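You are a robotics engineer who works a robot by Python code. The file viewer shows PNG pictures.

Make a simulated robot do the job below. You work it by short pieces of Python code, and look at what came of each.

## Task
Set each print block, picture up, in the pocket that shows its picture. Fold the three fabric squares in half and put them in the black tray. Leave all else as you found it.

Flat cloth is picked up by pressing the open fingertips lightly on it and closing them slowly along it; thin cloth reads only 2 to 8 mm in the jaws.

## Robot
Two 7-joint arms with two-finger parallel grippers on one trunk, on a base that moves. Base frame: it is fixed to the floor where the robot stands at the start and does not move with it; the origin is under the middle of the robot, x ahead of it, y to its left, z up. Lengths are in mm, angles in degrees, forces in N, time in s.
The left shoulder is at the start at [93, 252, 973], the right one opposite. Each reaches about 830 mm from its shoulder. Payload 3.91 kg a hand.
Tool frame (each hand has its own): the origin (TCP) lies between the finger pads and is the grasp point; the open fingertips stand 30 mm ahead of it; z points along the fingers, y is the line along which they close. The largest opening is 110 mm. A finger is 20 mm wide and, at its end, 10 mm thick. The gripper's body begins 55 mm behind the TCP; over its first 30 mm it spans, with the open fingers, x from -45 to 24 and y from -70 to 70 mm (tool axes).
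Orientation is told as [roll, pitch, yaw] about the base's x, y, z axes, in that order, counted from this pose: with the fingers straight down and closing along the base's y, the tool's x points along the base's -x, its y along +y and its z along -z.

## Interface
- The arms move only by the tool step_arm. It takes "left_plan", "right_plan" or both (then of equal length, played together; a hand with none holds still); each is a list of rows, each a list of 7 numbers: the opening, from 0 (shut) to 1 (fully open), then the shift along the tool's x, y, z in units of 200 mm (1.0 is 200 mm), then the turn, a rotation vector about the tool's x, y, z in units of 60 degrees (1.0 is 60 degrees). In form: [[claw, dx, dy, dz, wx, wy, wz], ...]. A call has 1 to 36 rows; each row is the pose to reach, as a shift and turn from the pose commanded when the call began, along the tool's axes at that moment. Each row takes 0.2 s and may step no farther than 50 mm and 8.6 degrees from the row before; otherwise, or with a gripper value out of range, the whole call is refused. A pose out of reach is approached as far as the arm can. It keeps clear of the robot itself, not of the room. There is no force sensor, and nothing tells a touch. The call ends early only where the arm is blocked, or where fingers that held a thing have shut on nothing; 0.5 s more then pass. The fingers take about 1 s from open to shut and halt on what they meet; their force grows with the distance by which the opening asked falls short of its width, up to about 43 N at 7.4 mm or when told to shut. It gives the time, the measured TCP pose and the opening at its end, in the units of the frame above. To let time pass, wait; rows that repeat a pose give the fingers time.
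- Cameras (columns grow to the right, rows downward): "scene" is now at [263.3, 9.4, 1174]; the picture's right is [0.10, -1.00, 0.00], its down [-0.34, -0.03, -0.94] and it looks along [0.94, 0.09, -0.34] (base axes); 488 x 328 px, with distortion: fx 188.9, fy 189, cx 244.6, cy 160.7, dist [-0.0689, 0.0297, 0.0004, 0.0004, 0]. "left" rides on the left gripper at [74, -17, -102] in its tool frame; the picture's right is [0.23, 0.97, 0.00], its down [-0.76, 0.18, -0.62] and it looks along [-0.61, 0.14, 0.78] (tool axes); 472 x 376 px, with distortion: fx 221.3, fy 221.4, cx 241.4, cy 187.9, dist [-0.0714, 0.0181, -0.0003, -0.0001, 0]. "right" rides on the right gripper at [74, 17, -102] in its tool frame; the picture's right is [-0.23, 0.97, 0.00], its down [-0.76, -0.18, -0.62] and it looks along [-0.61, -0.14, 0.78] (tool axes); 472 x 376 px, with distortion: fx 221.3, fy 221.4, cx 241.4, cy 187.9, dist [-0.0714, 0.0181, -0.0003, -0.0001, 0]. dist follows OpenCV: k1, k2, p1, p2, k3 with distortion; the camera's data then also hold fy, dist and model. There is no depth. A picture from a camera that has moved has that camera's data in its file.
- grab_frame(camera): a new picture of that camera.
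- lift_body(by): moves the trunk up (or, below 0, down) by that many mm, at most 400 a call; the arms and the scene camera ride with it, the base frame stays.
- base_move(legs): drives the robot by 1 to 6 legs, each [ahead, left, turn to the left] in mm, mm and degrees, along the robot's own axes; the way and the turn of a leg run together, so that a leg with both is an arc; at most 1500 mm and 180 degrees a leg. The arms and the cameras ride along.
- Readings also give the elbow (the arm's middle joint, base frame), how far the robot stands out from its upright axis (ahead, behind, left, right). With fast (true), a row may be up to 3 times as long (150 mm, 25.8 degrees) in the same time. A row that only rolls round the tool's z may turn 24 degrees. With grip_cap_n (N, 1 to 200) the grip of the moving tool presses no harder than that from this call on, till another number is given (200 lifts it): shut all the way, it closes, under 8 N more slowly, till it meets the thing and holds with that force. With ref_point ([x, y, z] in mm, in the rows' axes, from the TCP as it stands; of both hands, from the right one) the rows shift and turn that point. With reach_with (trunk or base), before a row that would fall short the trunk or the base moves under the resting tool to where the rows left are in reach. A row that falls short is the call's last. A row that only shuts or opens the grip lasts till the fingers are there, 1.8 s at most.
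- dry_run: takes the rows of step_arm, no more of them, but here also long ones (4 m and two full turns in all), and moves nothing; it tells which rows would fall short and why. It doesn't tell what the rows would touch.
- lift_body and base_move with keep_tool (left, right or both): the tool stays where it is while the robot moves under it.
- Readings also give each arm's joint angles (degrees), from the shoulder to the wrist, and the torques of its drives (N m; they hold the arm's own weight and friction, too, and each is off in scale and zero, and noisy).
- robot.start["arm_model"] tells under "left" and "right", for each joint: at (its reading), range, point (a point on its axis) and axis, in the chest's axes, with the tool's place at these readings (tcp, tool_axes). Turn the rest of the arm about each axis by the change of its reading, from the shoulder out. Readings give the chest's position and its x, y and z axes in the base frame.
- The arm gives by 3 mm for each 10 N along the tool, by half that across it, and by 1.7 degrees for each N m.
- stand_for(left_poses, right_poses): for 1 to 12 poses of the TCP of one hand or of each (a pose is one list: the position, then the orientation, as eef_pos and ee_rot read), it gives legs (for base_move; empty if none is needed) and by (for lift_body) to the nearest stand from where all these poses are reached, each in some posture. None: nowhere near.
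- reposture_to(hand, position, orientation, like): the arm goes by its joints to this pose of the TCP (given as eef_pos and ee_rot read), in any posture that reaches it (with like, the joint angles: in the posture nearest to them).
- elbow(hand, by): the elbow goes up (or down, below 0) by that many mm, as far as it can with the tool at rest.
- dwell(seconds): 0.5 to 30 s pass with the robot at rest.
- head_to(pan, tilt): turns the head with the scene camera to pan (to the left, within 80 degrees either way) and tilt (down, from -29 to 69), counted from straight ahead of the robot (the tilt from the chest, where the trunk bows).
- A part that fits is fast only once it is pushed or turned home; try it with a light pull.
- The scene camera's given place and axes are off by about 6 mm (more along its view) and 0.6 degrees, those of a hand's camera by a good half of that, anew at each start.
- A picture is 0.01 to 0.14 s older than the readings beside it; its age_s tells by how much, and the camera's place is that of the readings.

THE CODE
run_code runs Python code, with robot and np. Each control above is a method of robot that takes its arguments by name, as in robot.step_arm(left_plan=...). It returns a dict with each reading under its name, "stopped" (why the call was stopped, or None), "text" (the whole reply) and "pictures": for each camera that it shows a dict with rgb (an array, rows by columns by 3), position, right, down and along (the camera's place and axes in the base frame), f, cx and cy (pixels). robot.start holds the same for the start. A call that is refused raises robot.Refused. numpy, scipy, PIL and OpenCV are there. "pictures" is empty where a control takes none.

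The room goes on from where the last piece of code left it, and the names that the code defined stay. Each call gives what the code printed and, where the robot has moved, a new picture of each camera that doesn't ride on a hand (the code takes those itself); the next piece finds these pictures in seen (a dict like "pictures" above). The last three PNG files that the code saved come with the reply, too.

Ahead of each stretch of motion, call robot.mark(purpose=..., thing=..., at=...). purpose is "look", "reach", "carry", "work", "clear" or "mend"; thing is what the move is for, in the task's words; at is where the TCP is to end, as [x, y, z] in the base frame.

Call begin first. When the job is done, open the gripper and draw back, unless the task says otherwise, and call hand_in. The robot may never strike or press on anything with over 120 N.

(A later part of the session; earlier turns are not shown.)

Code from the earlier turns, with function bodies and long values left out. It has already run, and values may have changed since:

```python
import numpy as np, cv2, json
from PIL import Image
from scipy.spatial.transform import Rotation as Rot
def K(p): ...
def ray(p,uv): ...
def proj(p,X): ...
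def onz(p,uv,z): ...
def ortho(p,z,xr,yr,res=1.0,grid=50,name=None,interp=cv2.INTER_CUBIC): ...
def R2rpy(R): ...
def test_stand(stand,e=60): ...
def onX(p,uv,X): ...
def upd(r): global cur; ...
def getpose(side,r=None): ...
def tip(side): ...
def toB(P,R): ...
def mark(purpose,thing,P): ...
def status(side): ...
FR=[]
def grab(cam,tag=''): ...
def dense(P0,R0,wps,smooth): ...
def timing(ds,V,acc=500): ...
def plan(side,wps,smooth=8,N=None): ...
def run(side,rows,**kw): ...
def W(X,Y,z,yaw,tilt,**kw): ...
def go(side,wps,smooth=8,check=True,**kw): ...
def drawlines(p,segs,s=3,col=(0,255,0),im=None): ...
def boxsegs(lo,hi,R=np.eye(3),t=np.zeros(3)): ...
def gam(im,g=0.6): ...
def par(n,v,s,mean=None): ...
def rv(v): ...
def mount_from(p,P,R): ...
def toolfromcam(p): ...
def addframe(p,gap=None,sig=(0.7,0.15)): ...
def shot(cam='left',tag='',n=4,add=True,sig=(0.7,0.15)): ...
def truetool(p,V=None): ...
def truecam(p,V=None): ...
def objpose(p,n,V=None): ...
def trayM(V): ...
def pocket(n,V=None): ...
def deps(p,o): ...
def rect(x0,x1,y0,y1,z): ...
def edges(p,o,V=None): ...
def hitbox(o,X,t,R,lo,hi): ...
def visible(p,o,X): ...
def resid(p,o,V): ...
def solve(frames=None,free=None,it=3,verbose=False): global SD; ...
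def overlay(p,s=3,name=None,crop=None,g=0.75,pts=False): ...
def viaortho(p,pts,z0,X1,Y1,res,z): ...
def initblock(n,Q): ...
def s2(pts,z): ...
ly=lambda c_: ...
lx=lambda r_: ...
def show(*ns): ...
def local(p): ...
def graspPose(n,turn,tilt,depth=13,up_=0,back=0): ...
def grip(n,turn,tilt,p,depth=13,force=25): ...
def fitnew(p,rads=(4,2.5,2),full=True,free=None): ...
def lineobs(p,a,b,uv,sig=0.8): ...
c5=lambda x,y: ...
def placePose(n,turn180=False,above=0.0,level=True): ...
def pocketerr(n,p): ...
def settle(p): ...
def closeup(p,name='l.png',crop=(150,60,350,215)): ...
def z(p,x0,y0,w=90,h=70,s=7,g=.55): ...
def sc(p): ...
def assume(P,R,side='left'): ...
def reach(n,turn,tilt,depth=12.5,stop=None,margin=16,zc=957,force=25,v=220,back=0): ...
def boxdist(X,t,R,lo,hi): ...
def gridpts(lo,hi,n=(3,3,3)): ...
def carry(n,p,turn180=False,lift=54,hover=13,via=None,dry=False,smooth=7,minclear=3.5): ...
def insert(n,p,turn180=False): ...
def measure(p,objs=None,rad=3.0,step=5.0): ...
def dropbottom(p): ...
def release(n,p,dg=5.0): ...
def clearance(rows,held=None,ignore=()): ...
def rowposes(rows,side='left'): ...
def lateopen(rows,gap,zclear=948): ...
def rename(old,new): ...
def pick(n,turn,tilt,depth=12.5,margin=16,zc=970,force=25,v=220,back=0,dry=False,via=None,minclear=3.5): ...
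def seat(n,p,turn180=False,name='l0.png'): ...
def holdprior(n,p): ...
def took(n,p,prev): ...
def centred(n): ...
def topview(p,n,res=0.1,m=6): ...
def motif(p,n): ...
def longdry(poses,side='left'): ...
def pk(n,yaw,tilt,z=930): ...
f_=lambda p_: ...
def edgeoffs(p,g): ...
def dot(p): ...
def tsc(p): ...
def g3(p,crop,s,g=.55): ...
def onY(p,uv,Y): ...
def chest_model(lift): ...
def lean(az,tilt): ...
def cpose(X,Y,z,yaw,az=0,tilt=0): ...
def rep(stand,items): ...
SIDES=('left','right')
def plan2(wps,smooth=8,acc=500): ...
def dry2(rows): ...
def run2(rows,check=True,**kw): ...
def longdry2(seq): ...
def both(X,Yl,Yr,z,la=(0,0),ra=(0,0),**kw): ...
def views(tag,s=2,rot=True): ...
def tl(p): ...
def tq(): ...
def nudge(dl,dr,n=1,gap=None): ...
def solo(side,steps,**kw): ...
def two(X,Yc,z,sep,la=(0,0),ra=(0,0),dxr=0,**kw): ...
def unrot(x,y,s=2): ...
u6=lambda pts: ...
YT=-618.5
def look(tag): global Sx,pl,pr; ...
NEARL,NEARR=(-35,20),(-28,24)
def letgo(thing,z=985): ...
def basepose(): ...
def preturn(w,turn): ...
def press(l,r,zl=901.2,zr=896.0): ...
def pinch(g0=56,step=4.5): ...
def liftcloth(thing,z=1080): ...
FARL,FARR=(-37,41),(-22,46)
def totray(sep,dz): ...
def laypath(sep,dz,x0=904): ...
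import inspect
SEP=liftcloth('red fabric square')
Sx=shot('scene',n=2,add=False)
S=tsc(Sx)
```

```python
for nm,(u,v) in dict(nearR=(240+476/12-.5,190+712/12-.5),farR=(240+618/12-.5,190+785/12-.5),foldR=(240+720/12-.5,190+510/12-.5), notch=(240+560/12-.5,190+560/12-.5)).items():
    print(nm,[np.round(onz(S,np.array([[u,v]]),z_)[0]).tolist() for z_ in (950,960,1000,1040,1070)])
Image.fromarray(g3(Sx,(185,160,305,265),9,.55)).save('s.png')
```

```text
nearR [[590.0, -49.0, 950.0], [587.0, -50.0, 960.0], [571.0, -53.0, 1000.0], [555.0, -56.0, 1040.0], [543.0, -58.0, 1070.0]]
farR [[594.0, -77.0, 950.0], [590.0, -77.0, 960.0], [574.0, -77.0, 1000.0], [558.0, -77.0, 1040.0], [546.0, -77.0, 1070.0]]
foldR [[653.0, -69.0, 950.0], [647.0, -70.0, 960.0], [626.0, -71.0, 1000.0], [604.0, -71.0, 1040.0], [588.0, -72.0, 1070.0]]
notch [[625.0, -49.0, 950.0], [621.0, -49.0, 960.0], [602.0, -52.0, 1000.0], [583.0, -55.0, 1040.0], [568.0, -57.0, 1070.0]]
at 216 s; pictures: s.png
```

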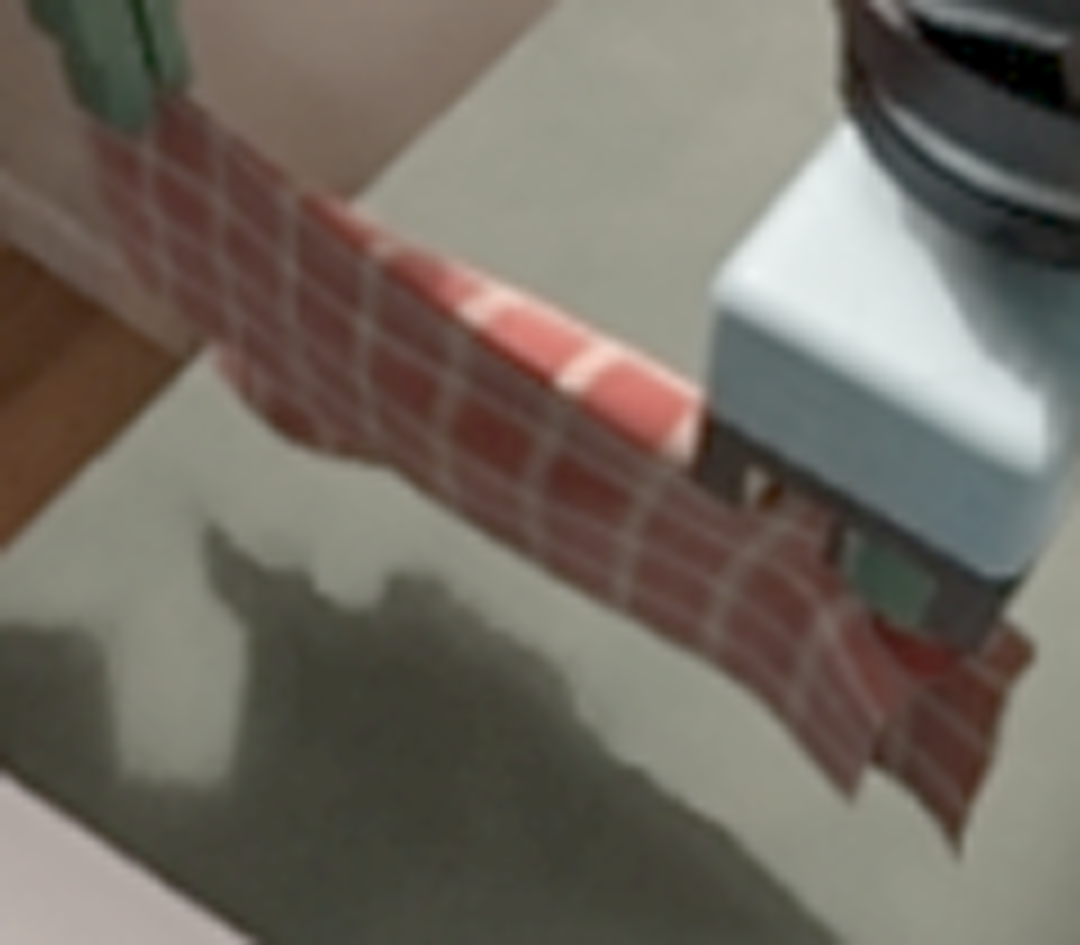

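```python
def frontal(S,X,yr,zr,res=0.3,g=.5):
    ys=np.arange(yr[1],yr[0],-res); zs=np.arange(zr[1],zr[0],-res); ZZ,YY=np.meshgrid(zs,ys,indexing='ij')
    uv=proj(S,np.c_[np.full(ZZ.size,X),YY.ravel(),ZZ.ravel()]).astype(np.float32)
    im=np.ascontiguousarray(cv2.remap(gam(S['rgb'],g),uv[:,0].reshape(ZZ.shape),uv[:,1].reshape(ZZ.shape),cv2.INTER_CUBIC))
    for y in np.arange(np.ceil(yr[0]/50)*50,yr[1],50):
        c=int((yr[1]-y)/res); cv2.line(im,(c,0),(c,15),(0,255,255),1); cv2.putText(im,'%d'%y,(c+2,26),0,.45,(255,255,0),1)
    for z_ in np.arange(np.ceil(zr[0]/25)*25,zr[1],25):
        r=int((zr[1]-z_)/res); cv2.line(im,(0,r),(15,r),(0,255,255),1); cv2.putText(im,'%d'%z_,(18,r+4),0,.45,(255,255,0),1)
    return im
Sx=shot('scene',n=6,add=False); S=tsc(Sx)
Image.fromarray(frontal(S,586,(-110,230),(910,1120))).save('s.png')
pr=shot('right',n=3,add=False); pl=shot('left',n=3,add=False)
Image.fromarray(np.hstack([cv2.resize(gam(p_['rgb'],.7),None,fx=2,fy=2,interpolation=cv2.INTER_CUBIC)[::-1,::-1] for p_ in (pl,pr)])).save('v.png')
```

```text
at 216 s; pictures: s.png, v.png
```

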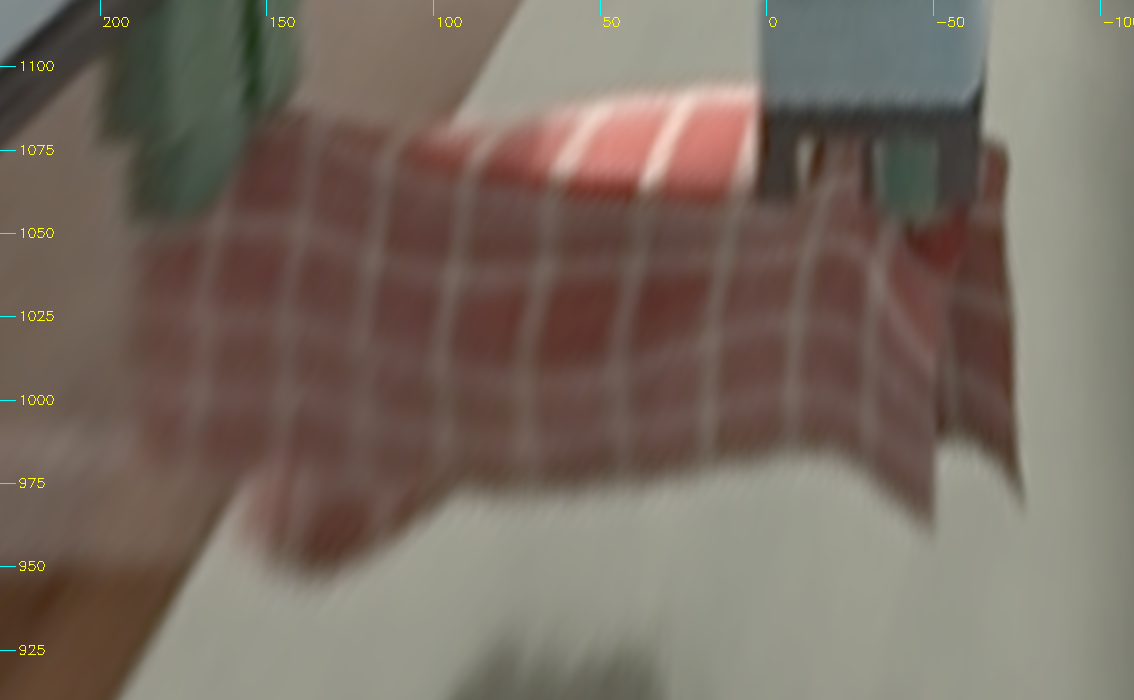

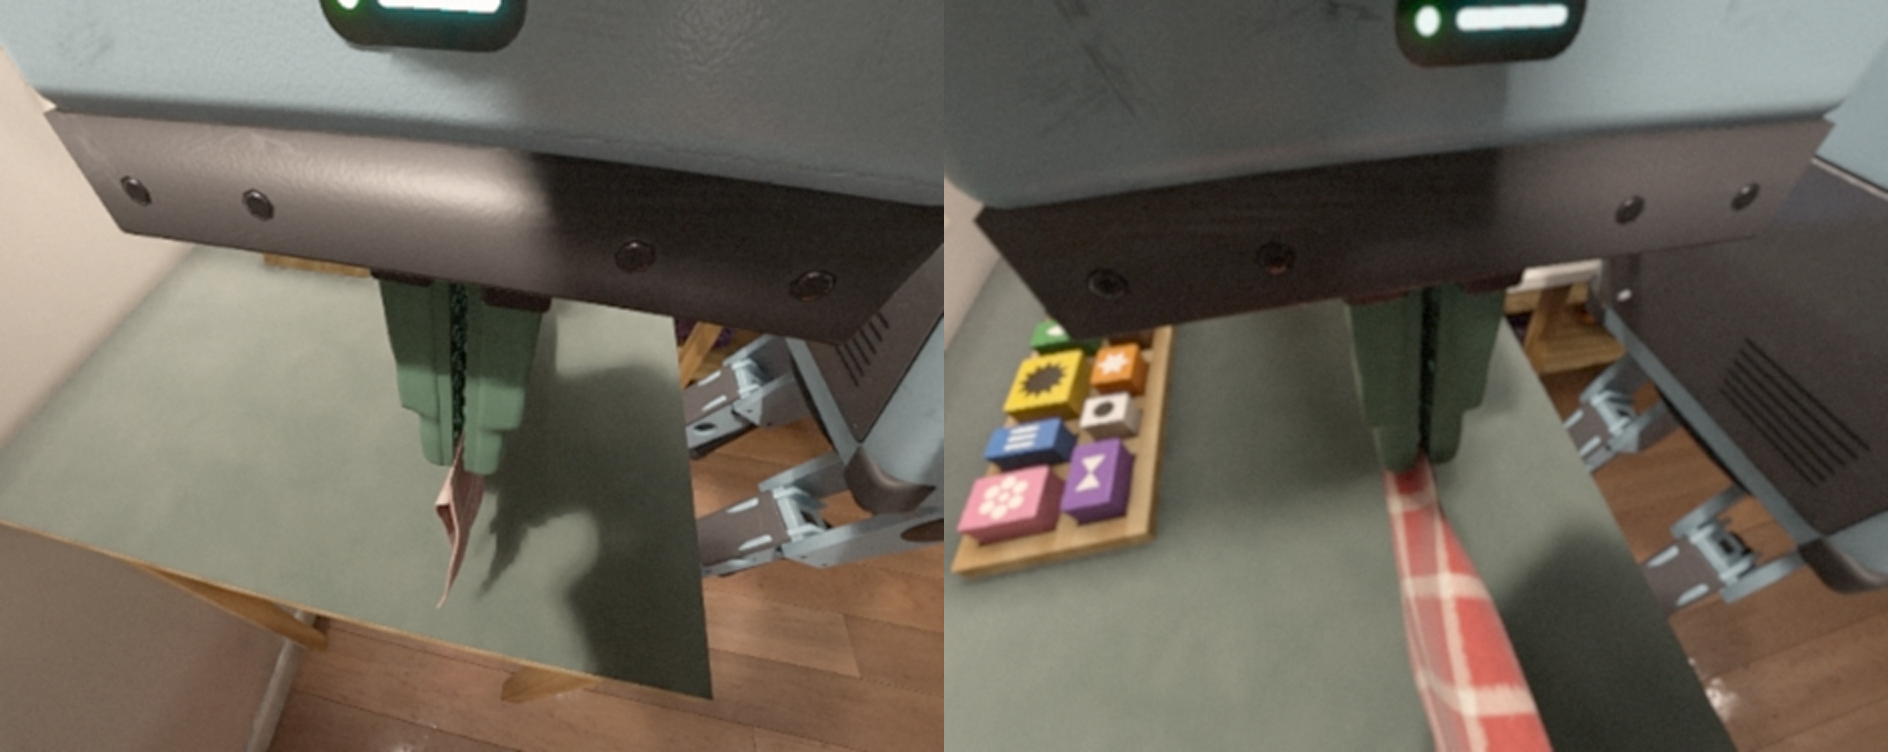

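```python
SEP=211
mark('carry','red fabric square',two(790,YT,932,SEP,NEARL,NEARR)['left'][0]); upd(robot.base_move(legs=[[0,0,-33.6]]))
print(basepose())
for s in SIDES: status(s)
dz=10
w=[two(670,-490,1082,SEP-1,(-37,12),(-22,14),dxr=-3,v=190),two(800,-605,1084,SEP-2,(-37,28),(-22,32),dxr=-3,v=170),two(905,YT,1078,SEP-3,FARL,FARR,dxr=-3,v=130),two(905,YT,1040+dz,SEP-3,FARL,FARR,dxr=-3,v=60)]
print(longdry2(w+laypath(SEP,dz,903))); rows=plan2(w,12,acc=250); print(len(rows['left']), dry2(rows))
for (Pl,Rl),(Pr,Rr) in zip(rowposes(rows['left'],'left'),rowposes(rows['right'],'right')):
    a=Pl+30*Rl[:,2]; b=Pr+30*Rr[:,2]; print(np.round(a),np.round(b),round(float(np.linalg.norm(a-b-[0,0,5])),1))
look('red turned')
```

```text
(array([ 270.91, -136.33,    0.  ]), -27.799999999999997)
left t 217.4 tip [ 697.9  -63.8 1077.6] rpy [  -0.1   -0.1 -124.1] gap 2.0 q [123.0, 64.0, -83.4, 132.2, 106.7, -99.5, -26.4] elbow [ 710.  239. 1238.] chest [319.7, -84.6, 1203.2]
right t 217.4 tip [ 584.7 -239.4 1070.4] rpy [  -0.4   -0.2 -123.9] gap 2.2 q [125.7, 4.7, -87.4, 107.3, -73.5, 89.1, 19.0] elbow [ 480. -530. 1288.] chest [319.7, -84.6, 1203.2]
every row is in reach
23 every row is in reach
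[ 697.  -73. 1078.] [ 587. -249. 1071.] 208.2
[ 696.  -90. 1078.] [ 591. -269. 1071.] 206.7
[ 693. -116. 1078.] [ 598. -298. 1071.] 204.8
[ 690. -149. 1079.] [ 606. -334. 1072.] 203.0
[ 687. -183. 1079.] [ 615. -371. 1073.] 201.9
[ 684. -216. 1080.] [ 623. -408. 1073.] 201.5
[ 682. -250. 1080.] [ 632. -445. 1074.] 201.8
[ 679. -283. 1080.] [ 641. -482. 1075.] 202.8
[ 676. -316. 1081.] [ 649. -519. 1075.] 204.5
[ 673. -350. 1081.] [ 658. -556. 1076.] 206.8
[ 673. -382. 1082.] [ 668. -591. 1077.] 209.5
[ 695. -407. 1082.] [ 692. -617. 1077.] 209.8
[ 721. -431. 1083.] [ 718. -640. 1077.] 209.6
[ 748. -454. 1083.] [ 745. -663. 1078.] 209.4
[ 774. -477. 1083.] [ 771. -687. 1078.] 209.2
[ 799. -497. 1084.] [ 796. -706. 1079.] 209.0
[ 825. -504. 1082.] [ 822. -713. 1077.] 208.8
[ 851. -507. 1081.] [ 848. -716. 1076.] 208.5
[ 877. -511. 1079.] [ 874. -719. 1074.] 208.3
[ 895. -513. 1077.] [ 892. -721. 1072.] 208.1
[ 903. -514. 1068.] [ 900. -722. 1063.] 208.0
[ 905. -514. 1056.] [ 902. -722. 1051.] 208.0
[ 905. -514. 1050.] [ 902. -722. 1045.] 208.0
at 219 s; pictures: scene, v.png, s.png
```

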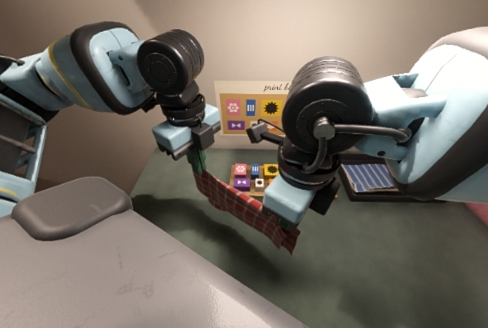

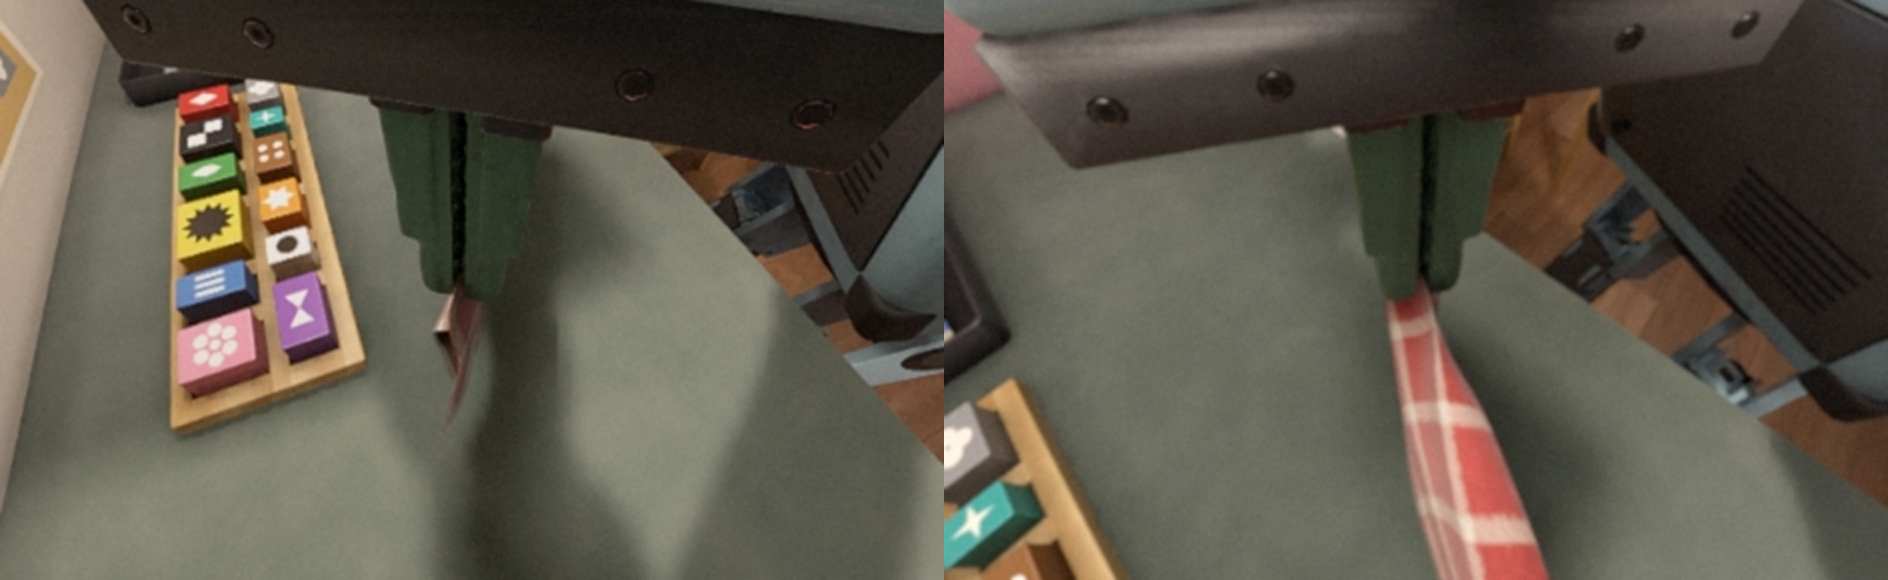

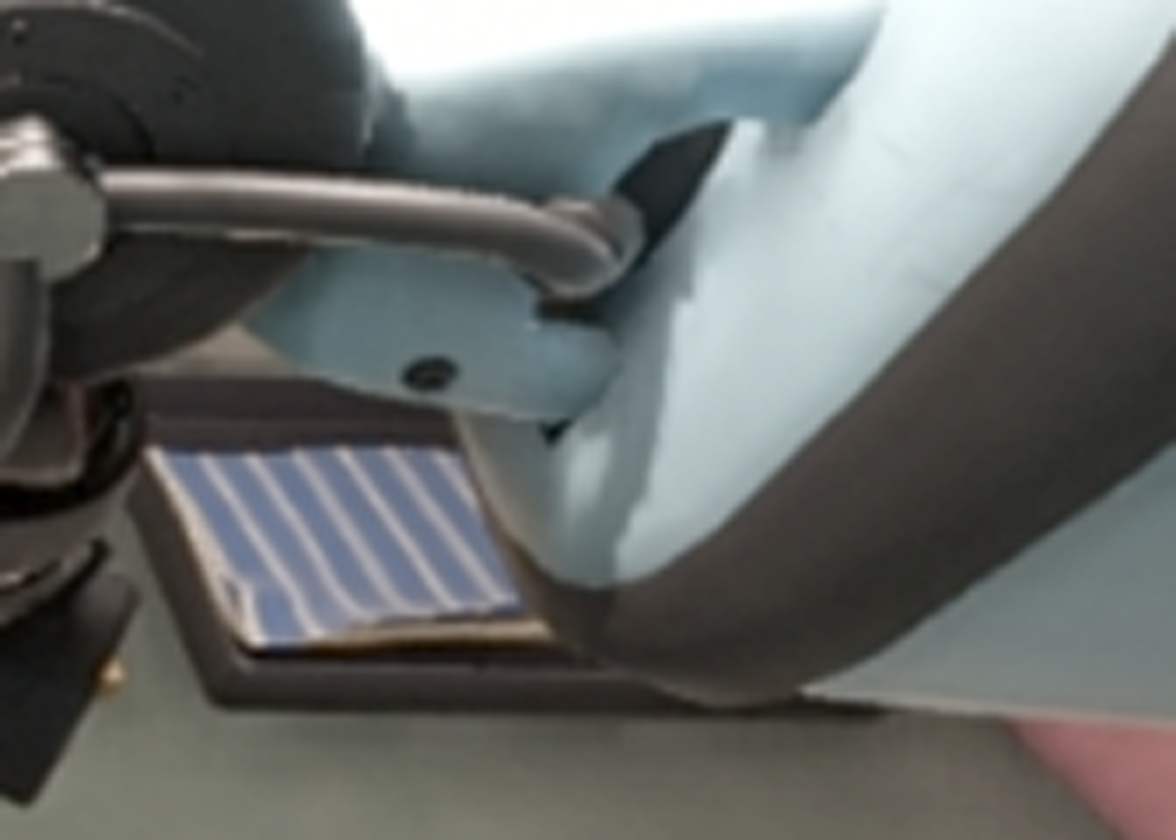

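```python
m={}
for s in SIDES:
    P0,R0=getpose(s); P1,R1=w[0][s]; Rm_=R0@Rot.from_rotvec(0.5*Rot.from_matrix(R0.T@R1).as_rotvec()).as_matrix()
    m[s]=[0.5*(P0+30*R0[:,2]+P1+30*R1[:,2]),Rm_]
c=0.5*(m['left'][0]+m['right'][0]); d=m['left'][0]-m['right'][0]; d[:2]*=209.5/np.linalg.norm(d[:2])
mw=dict(left=(c+d/2-30*m['left'][1][:,2],m['left'][1]),right=(c-d/2-30*m['right'][1][:,2],m['right'][1]),v=190)
rows=plan2([mw]+w,12,acc=250)
print([round(float(np.linalg.norm((Pl+30*Rl[:,2])-(Pr+30*Rr[:,2])-[0,0,5])),1) for (Pl,Rl),(Pr,Rr) in zip(rowposes(rows['left'],'left'),rowposes(rows['right'],'right'))])
run2(rows); look('red over tray')
```

```text
[208.6, 208.0, 207.4, 207.2, 207.8, 208.9, 208.6, 207.9, 207.8, 208.5, 209.7, 209.8, 209.6, 209.4, 209.2, 209.0, 208.8, 208.5, 208.3, 208.1, 208.0, 208.0, 208.0]
left t 224.3 tip [ 905.2 -513.5 1050.6] rpy [ 34.6 -23.2 -97.4] gap 2.0 q [114.4, -3.4, -95.6, 47.1, 67.5, -59.2, -3.5] elbow [ 697. -132. 1220.] chest [319.5, -84.1, 1203.7]
right t 224.3 tip [ 901.6 -722.4 1045.6] rpy [ 43.8 -15.9 -96.3] gap 2.2 q [109.1, 15.9, -86.8, 35.6, -106.9, 46.8, -92.8] elbow [ 456. -590. 1194.] chest [319.5, -84.1, 1203.7]
at 225 s; pictures: scene, v.png, s.png
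```

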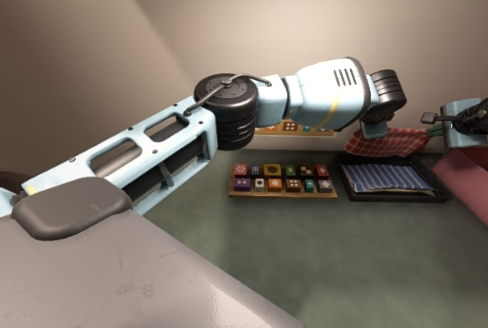

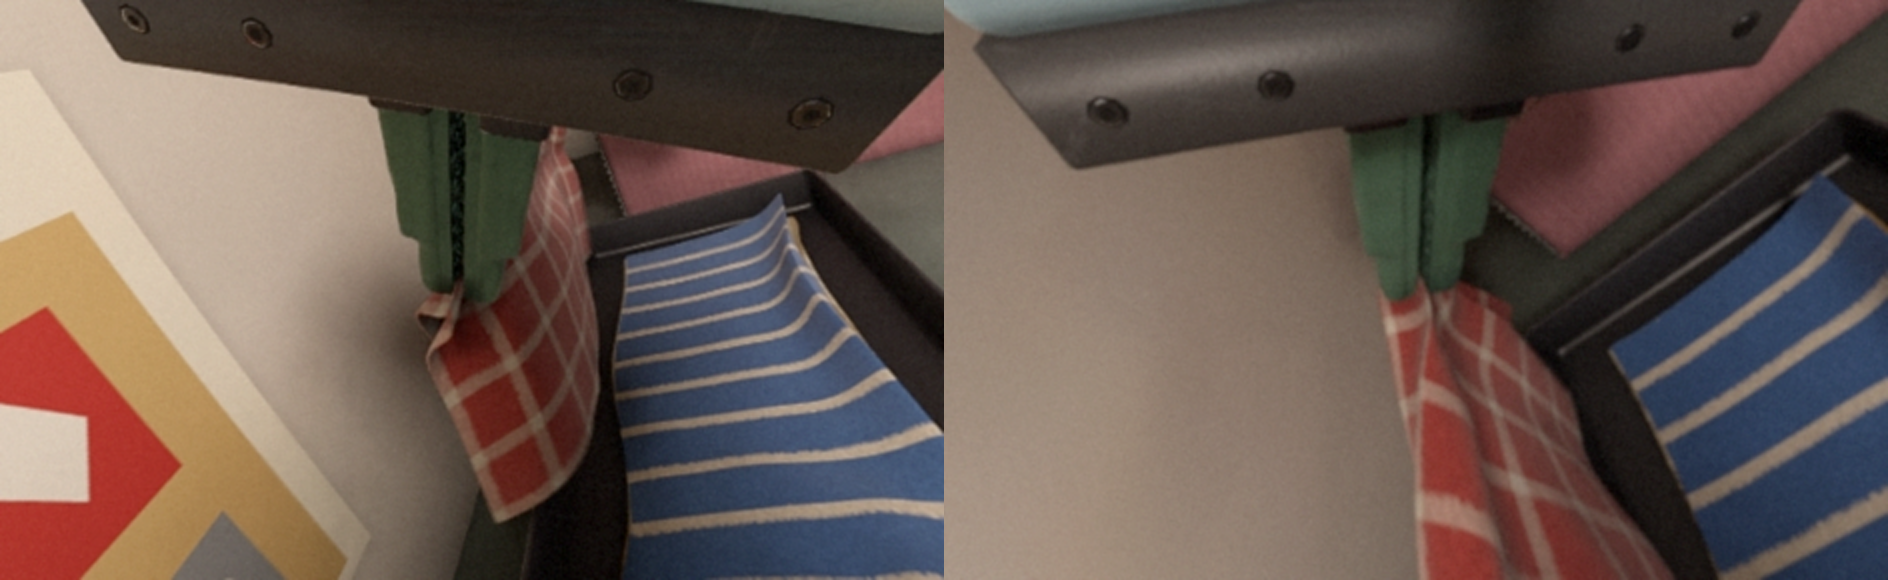

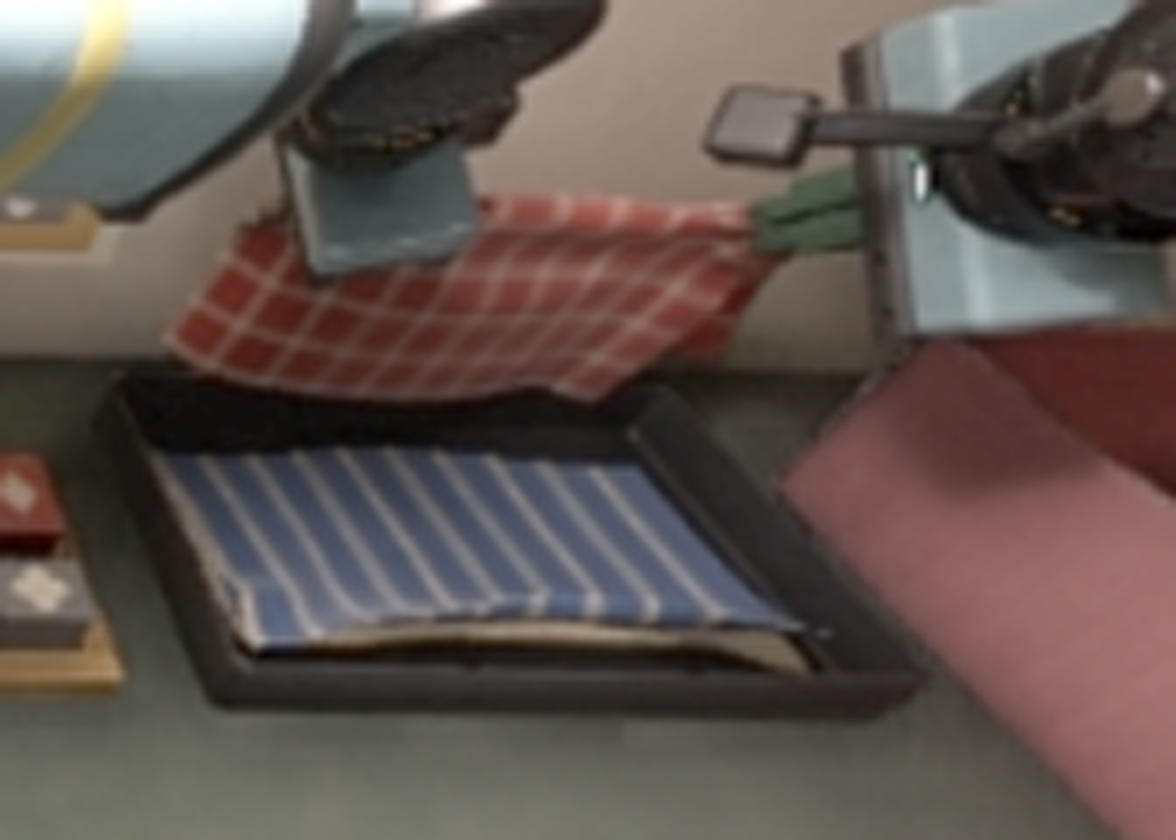

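```python
S=tsc(Sx); L=tl(pl)
def s7(x,y): return [320+(x+.5)/7-.5,100+(y+.5)/7-.5]
def v2(x,y): return [471-((x+.5)/2-.5),289-((y+.5)/2-.5)]
def tri2(obs):
    A=np.zeros((3,3)); b=np.zeros(3); Rs=[]
    for p_,uv in obs:
        d=ray(p_,np.array([uv],float))[0]; d=d/np.linalg.norm(d); M=np.eye(3)-np.outer(d,d); A+=M; b+=M@p_['position']; Rs.append((M,p_['position']))
    P=np.linalg.solve(A,b); return np.round(P,1),[round(float(np.linalg.norm(M@(P-o))),1) for M,o in Rs]
print('left corner',tri2([(S,s7(165,342)),(L,v2(497,521))]))
print('hem stripe1',tri2([(S,s7(213,370)),(L,v2(556,487))]))
print('right near corner',tri2([(S,s7(595,402)),(pr,v2(1478-944,284))]))
print('right far corner',tri2([(S,s7(720,357)),(pr,v2(1510-944,303))]))
print('blue far left',tri2([(S,s7(152,455)),(L,v2(630,600))]), 'blue far right',tri2([(S,s7(640,466)),(L,v2(626,260))]),tri2([(S,s7(640,466)),(pr,v2(1610-944,346))]))
print('blue near right',tri2([(S,s7(805,630)),(L,v2(783,195))]),tri2([(S,s7(805,630)),(pr,v2(1820-944,177))]))
print('tray far-left rim',onz(S,np.array([s7(122,378)]),935))
Image.fromarray(np.hstack([cv2.resize(gam(p_['rgb'],.6)[0:190,130:330],None,fx=4.5,fy=4.5,interpolation=cv2.INTER_CUBIC)[::-1,::-1] for p_ in (pl,pr)])).save('v.png')
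```

```text
left corner (array([ 924.4, -488.6,  957.8]), [1.1, 1.1])
hem stripe1 (array([ 903.4, -503.6,  958.3]), [2.3, 2.3])
right near corner (array([ 937.8, -772.5,  925. ]), [31.1, 31.1])
right far corner (array([ 897.9, -736.3,  981.8]), [0.9, 0.9])
blue far left (array([ 887.6, -486.3,  915.9]), [0.3, 0.3]) blue far right (array([ 894.6, -739.4,  907. ]), [3.8, 3.8]) (array([ 884.1, -730. ,  921.2]), [2.0, 2.0])
blue near right (array([ 774.3, -723.4,  936.8]), [0.5, 0.5]) (array([ 775. , -731. ,  935.8]), [4.9, 4.9])
tray far-left rim [[ 922.44 -475.67  935.  ]]
at 225 s; pictures: v.png
```

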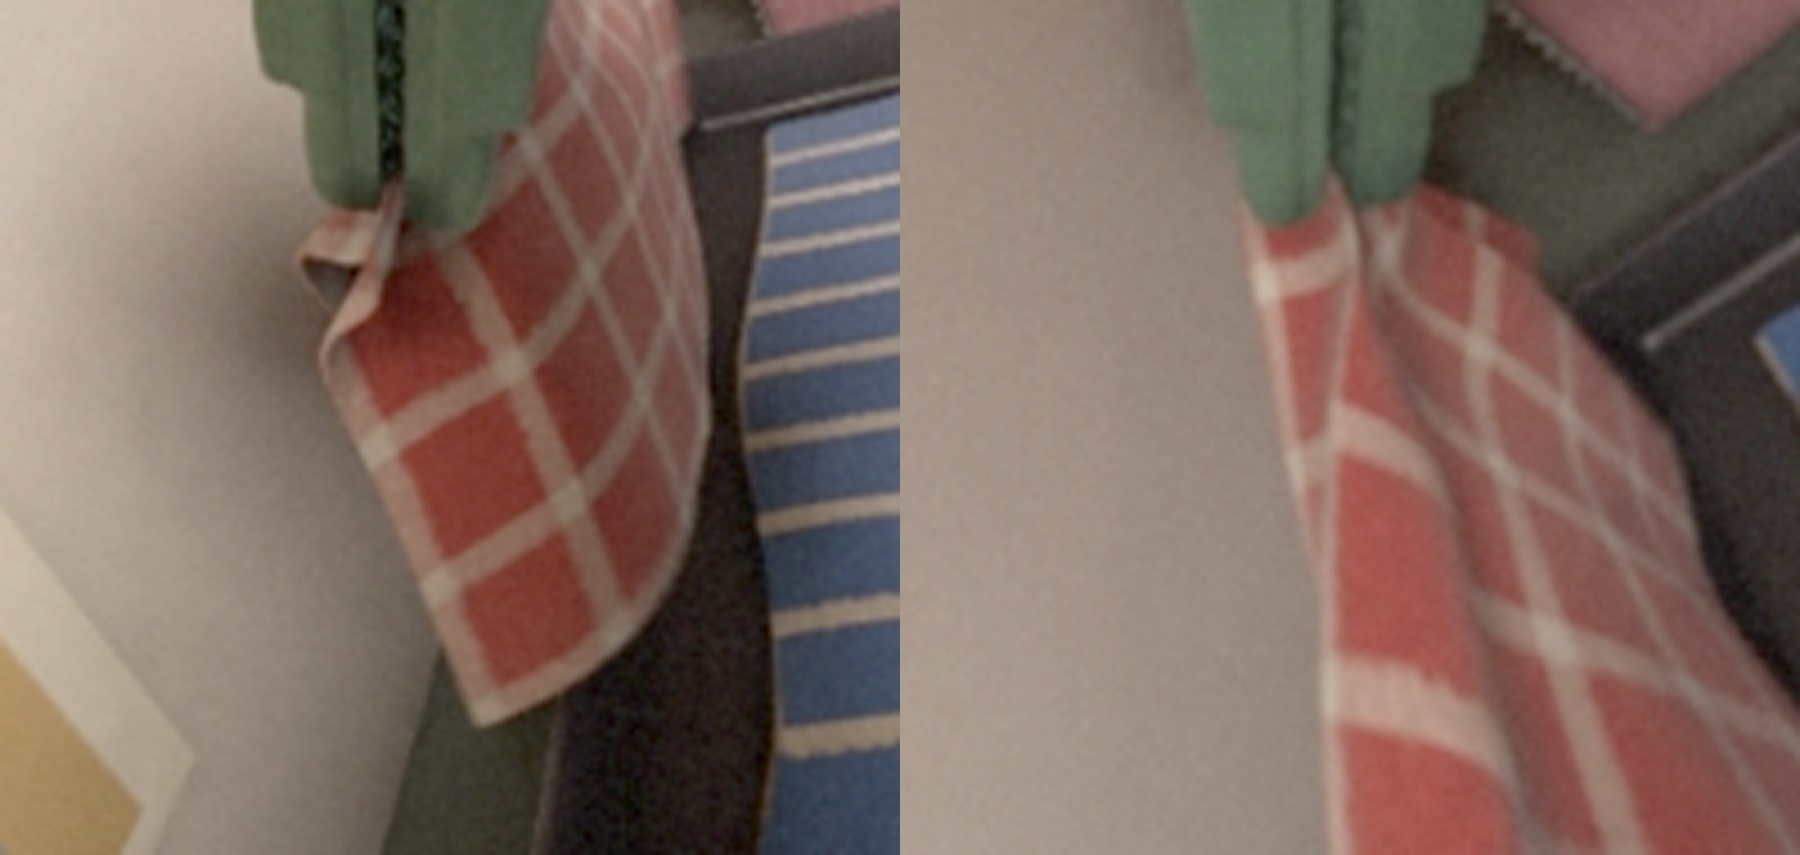

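```python
print(NEARL,NEARR,FARL,FARR)
lp=[two(896,YT+1,1027,SEP-3,(-37,40),(-23,45),dxr=0,v=50),two(884,YT+1,1010,SEP-3,(-37,38),(-24,42),dxr=-1,v=50),two(841,YT+1,973,SEP-3,(-37,32),(-27,35),dxr=-2,v=60),two(803,YT+1,943,SEP-2,(-36,28),(-28,30),dxr=-3,v=60),two(789,YT+1,933,SEP-1,(-36,27),(-28,28),dxr=-3,v=40)]
rows=plan2(lp,4,acc=250); print(len(rows['left']),dry2(rows))
mark('carry','red fabric square',lp[-1]['left'][0]); run2(rows); look('red laid')
```

```text
(-35, 20) (-28, 24) (-37, 41) (-22, 46)
16 every row is in reach
left t 229.0 tip [ 788.8 -512.9  932. ] rpy [ 22.3 -15.4 -92.9] gap 2.0 q [107.8, -7.5, -100.5, 55.9, 69.9, -66.1, 8.2] elbow [ 684. -151. 1178.] chest [319.7, -84.1, 1203.2]
right t 229.0 tip [ 786.2 -722.3  927.6] rpy [ 24.9 -12.4 -92.9] gap 2.2 q [104.7, 30.9, -94.0, 59.4, -105.8, 58.1, -83.6] elbow [ 392. -649. 1166.] chest [319.7, -84.1, 1203.2]
at 229 s; pictures: scene, v.png, s.png
```

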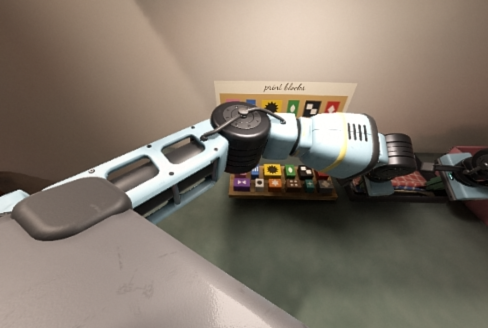

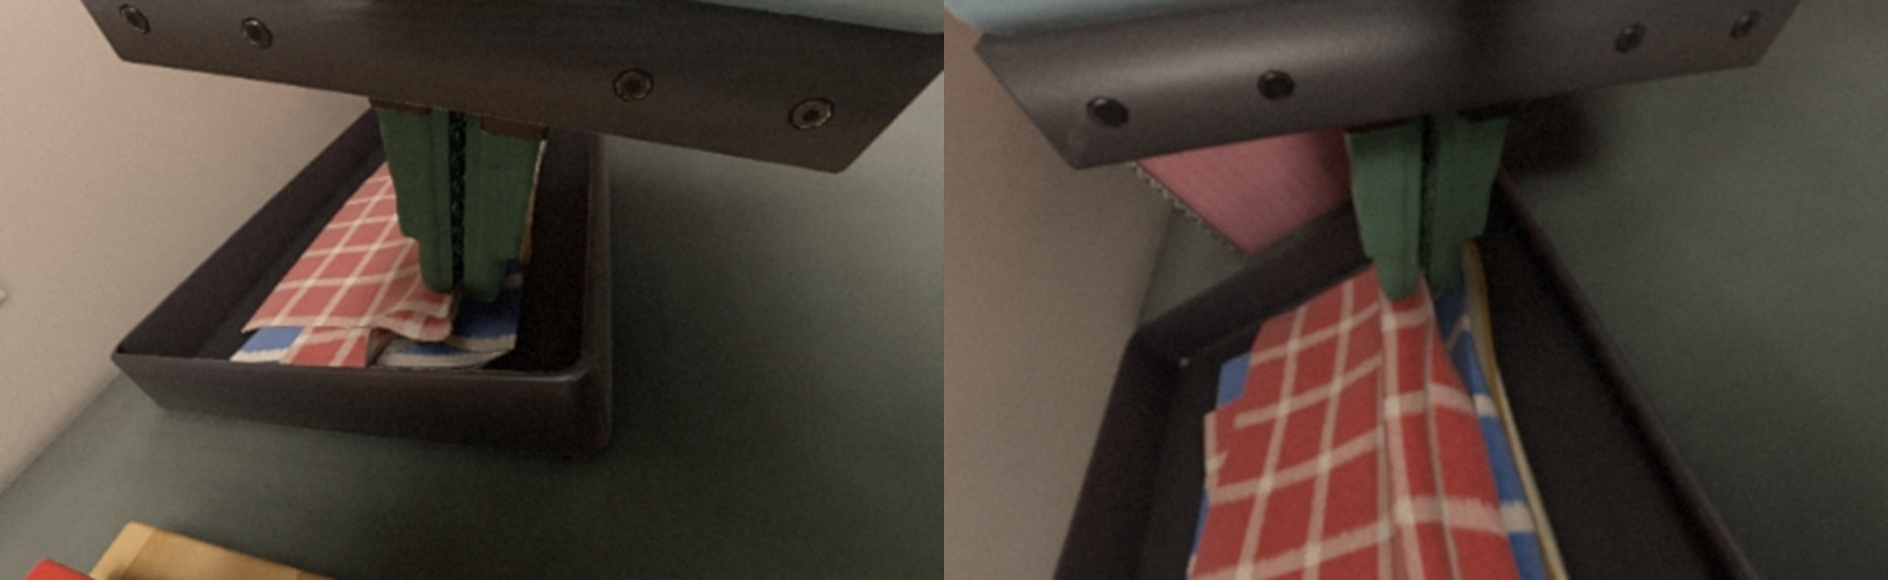

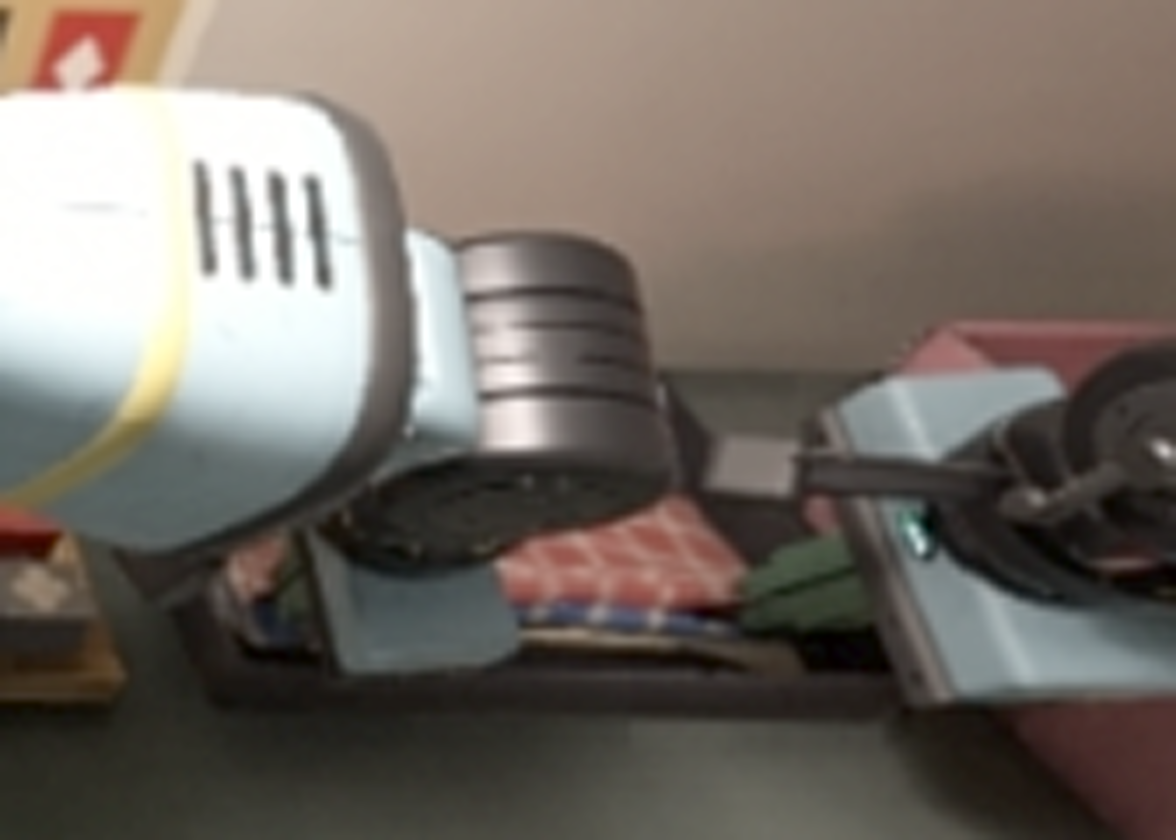

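```python
pl=shot('left',n=5,add=False); pr=shot('right',n=5,add=False)
def gp(p,g=.7): q_=dict(p); q_['rgb']=gam(p['rgb'],g); return q_
a=ortho(gp(tl(pl)),917,(740,940),(-640,-460),0.22,50); b=ortho(gp(pr),912,(740,940),(-780,-600),0.22,50)
Image.fromarray(np.hstack([a,b])).save('o.png')
a=cv2.resize(gam(pl['rgb'],.7)[80:220,190:380],None,fx=5,fy=5,interpolation=cv2.INTER_CUBIC)[::-1,::-1]
b=cv2.resize(gam(pr['rgb'],.7)[0:175,170:370],None,fx=4,fy=4,interpolation=cv2.INTER_CUBIC)[::-1,::-1]
Image.fromarray(np.hstack([a,b])).save('z.png')
```

```text
at 229 s; pictures: o.png, z.png
```

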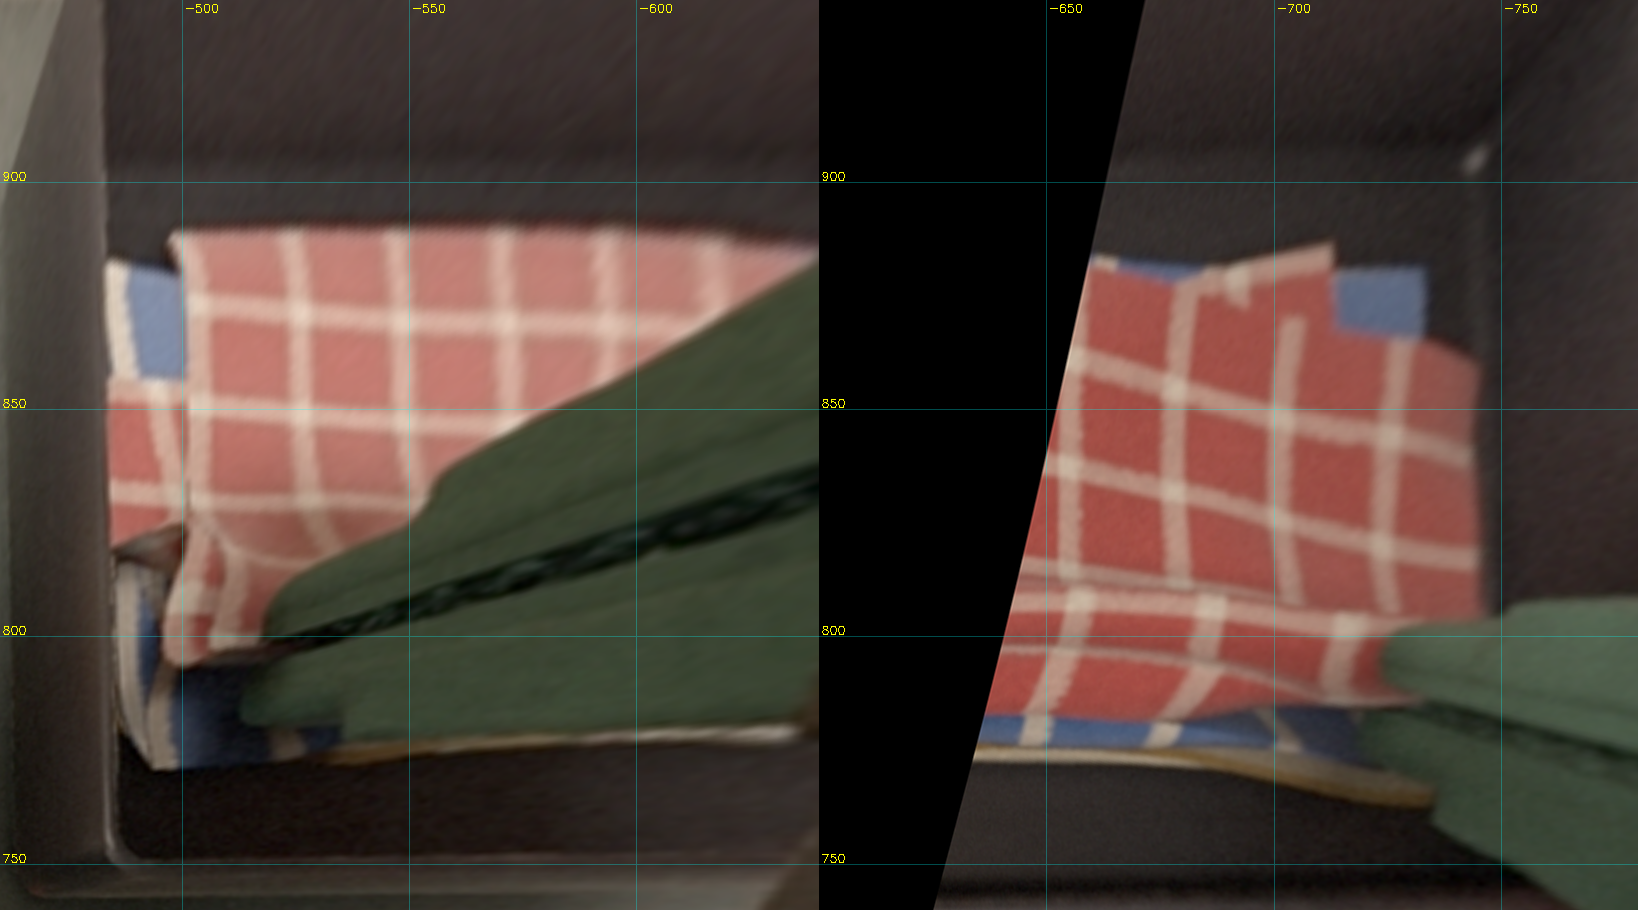

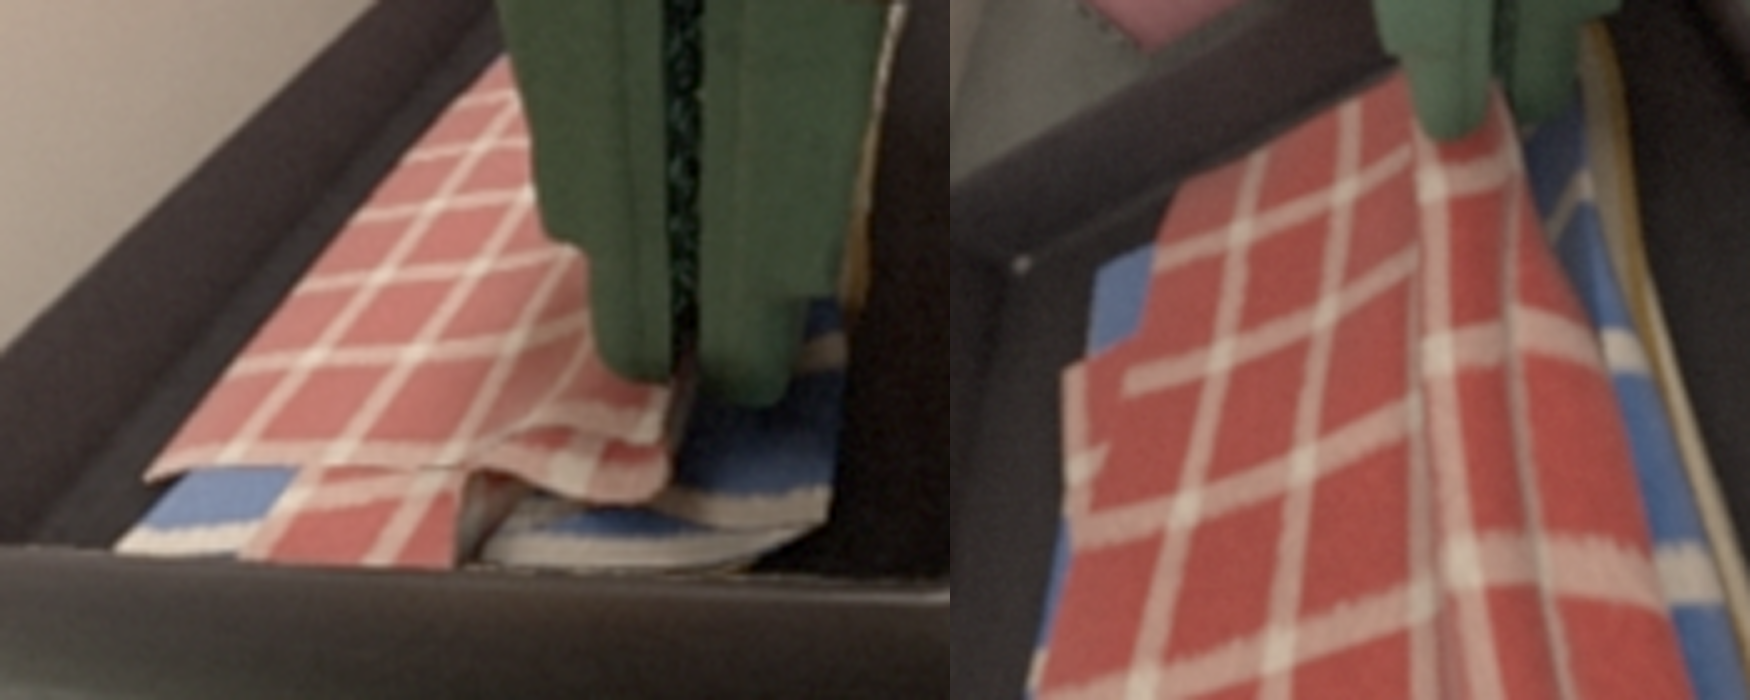

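```python
for i,p in enumerate(FR):
    if i>=62 and p['cam']!='scene':
        P,R=p['tool']; print(i,p['cam'],p['tag'],np.round(P+30*R[:,2],1),np.round(R2rpy(R),1))
print([(j['range']) for j in robot.start['arm_model']['left']['joints']] if 'joints' in robot.start['arm_model']['left'] else robot.start['arm_model']['left'].keys())
```

```text
62 left seated purple [ 780.9 -147.4  929.4] [  0.1 -10.7   0.9]
63 left released purple [ 780.9 -147.4  929.3] [  0.1 -10.7   0.9]
65 left pre yellow [ 583.6 -396.1  944.1] [  0.    0.2 -89.9]
66 right pre yellow [ 583.1 -605.4  945.2] [ -0.1   0.  -90. ]
67 left touch yellow [ 582.7 -399.7  904. ] [  0.    0.2 -89.9]
68 right touch yellow [ 578.5 -610.2  903. ] [ -0.1   0.  -89.9]
69 left touch yellow [ 582.6 -399.6  903.8] [ -0.1   0.2 -89.9]
70 right touch yellow [ 578.2 -610.1  901. ] [ -0.1   0.  -89.9]
71 left pinched yellow [ 582.8 -400.   903.9] [  0.3  -0.1 -89.7]
72 right pinched yellow [ 578.1 -610.4  899.5] [  0.   -0.1 -89.9]
73 left touch yellow 2 [ 582.7 -400.1  903.9] [  0.3  -0.1 -89.7]
74 right touch yellow 2 [ 578.6 -609.8  898.6] [  0.1  -0.4 -89.9]
75 left pinched yellow 2 [ 582.6 -400.   903.9] [  0.3  -0.2 -89.7]
76 right pinched yellow 2 [ 577.6 -607.3  898.7] [  0.   -0.1 -89.9]
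77 left lifted yellow [ 591.  -399.5 1072.2] [ -0.4   0.3 -90.5]
78 right lifted yellow [ 586.9 -607.7 1067.6] [  0.   -0.1 -90.2]
80 left over tray yellow [ 909.  -512.7 1040.5] [ 32.7 -28.5 -98.2]
81 right over tray yellow [ 905.4 -717.2 1034.5] [ 45.2 -18.1 -97.8]
83 left half laid yellow [ 844.8 -516.8  964.1] [ 23.3 -17.1 -93.8]
84 right half laid yellow [ 842.1 -721.   959.2] [ 30.9 -15.3 -93.9]
86 left laid yellow [ 789.7 -515.3  921.2] [ 16.8 -11.7 -91.7]
87 right laid yellow [ 787.2 -721.7  915.5] [ 21.3 -10.9 -92.3]
89 left released yellow [ 765.6 -507.   984.5] [ 16.8 -11.3 -91.7]
90 right released yellow [ 762.1 -712.9  979. ] [ 21.4 -10.9 -92.4]
92 left pre blue [ 580.7 -124.   950.3] [  0.   -0.4 -89.7]
93 right pre blue [ 576.4 -332.5  945. ] [  0.   -0.1 -89.9]
94 left touch blue [ 581.1 -119.6  903.5] [  0.2  -0.2 -90.1]
95 right touch blue [ 579.2 -330.3  899.1] [  0.3  -0.2 -89.8]
96 left pinched blue [ 581.3 -120.   903.4] [  0.4  -0.1 -89.9]
97 right pinched blue [ 580.1 -330.   899.1] [  0.2  -0.2 -90. ]
98 left lifted blue [ 590.4 -175.8 1077.3] [  -0.5    0.1 -100.1]
99 right lifted blue [ 551.1 -382.9 1071.5] [  -0.1    0.3 -100.2]
101 left over tray blue [ 905.1 -515.9 1044.7] [ 34.5 -23.1 -97.4]
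102 right over tray blue [ 902.3 -722.6 1039.9] [ 43.9 -15.6 -96.5]
104 left laid blue [ 789.1 -514.2  926.8] [ 16.6 -11.5 -91.7]
105 right laid blue [ 785.3 -723.6  922. ] [ 21.6 -11.1 -91.9]
107 left released blue [ 763.7 -506.4  984.4] [ 16.7 -11.5 -91.7]
108 right released blue [ 760.4 -715.5  980.5] [ 21.7 -11.1 -92. ]
110 left pre red [579.5 156.7 955.2] [ -0.1   0.1 -90.1]
111 right pre red [575.4 -48.9 951.7] [ -0.3  -0.2 -90.1]
112 left red pressed [575.1 161.6 903.4] [  0.    0.3 -89.9]
113 right red pressed [577.9 -48.3 898.9] [  0.4   0.1 -90.1]
114 left red pinched [573.5 160.6 903.6] [ -0.1   0.1 -89.8]
115 right red pinched [578.6 -46.8 900.4] [  0.3   0.2 -89.9]
116 left red lifted [ 584.7  161.8 1077.5] [  0.   -0.1 -90.4]
117 right red lifted [ 588.3  -47.6 1071.2] [ -0.4  -0.3 -90.2]
120 right  [ 588.3  -47.6 1071.2] [ -0.4  -0.3 -90.2]
121 left  [ 584.7  161.8 1077.5] [  0.   -0.1 -90.4]
122 left red turned [ 697.9  -63.8 1077.6] [  -0.1   -0.1 -124.1]
123 right red turned [ 584.7 -239.4 1070.4] [  -0.4   -0.2 -123.9]
125 left red over tray [ 905.2 -513.5 1050.6] [ 34.6 -23.2 -97.4]
126 right red over tray [ 901.6 -722.4 1045.6] [ 43.8 -15.9 -96.3]
128 left red laid [ 788.8 -512.9  932. ] [ 22.3 -15.4 -92.9]
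129 right red laid [ 786.2 -722.3  927.6] [ 24.9 -12.4 -92.9]
131 left  [ 788.8 -512.9  932. ] [ 22.3 -15.4 -92.9]
132 right  [ 786.2 -722.3  927.6] [ 24.9 -12.4 -92.9]
dict_keys(['at', 'range', 'point', 'axis', 'slides', 'tcp', 'tool_axes'])
at 229 s; pictures: none, as the robot has not moved
```

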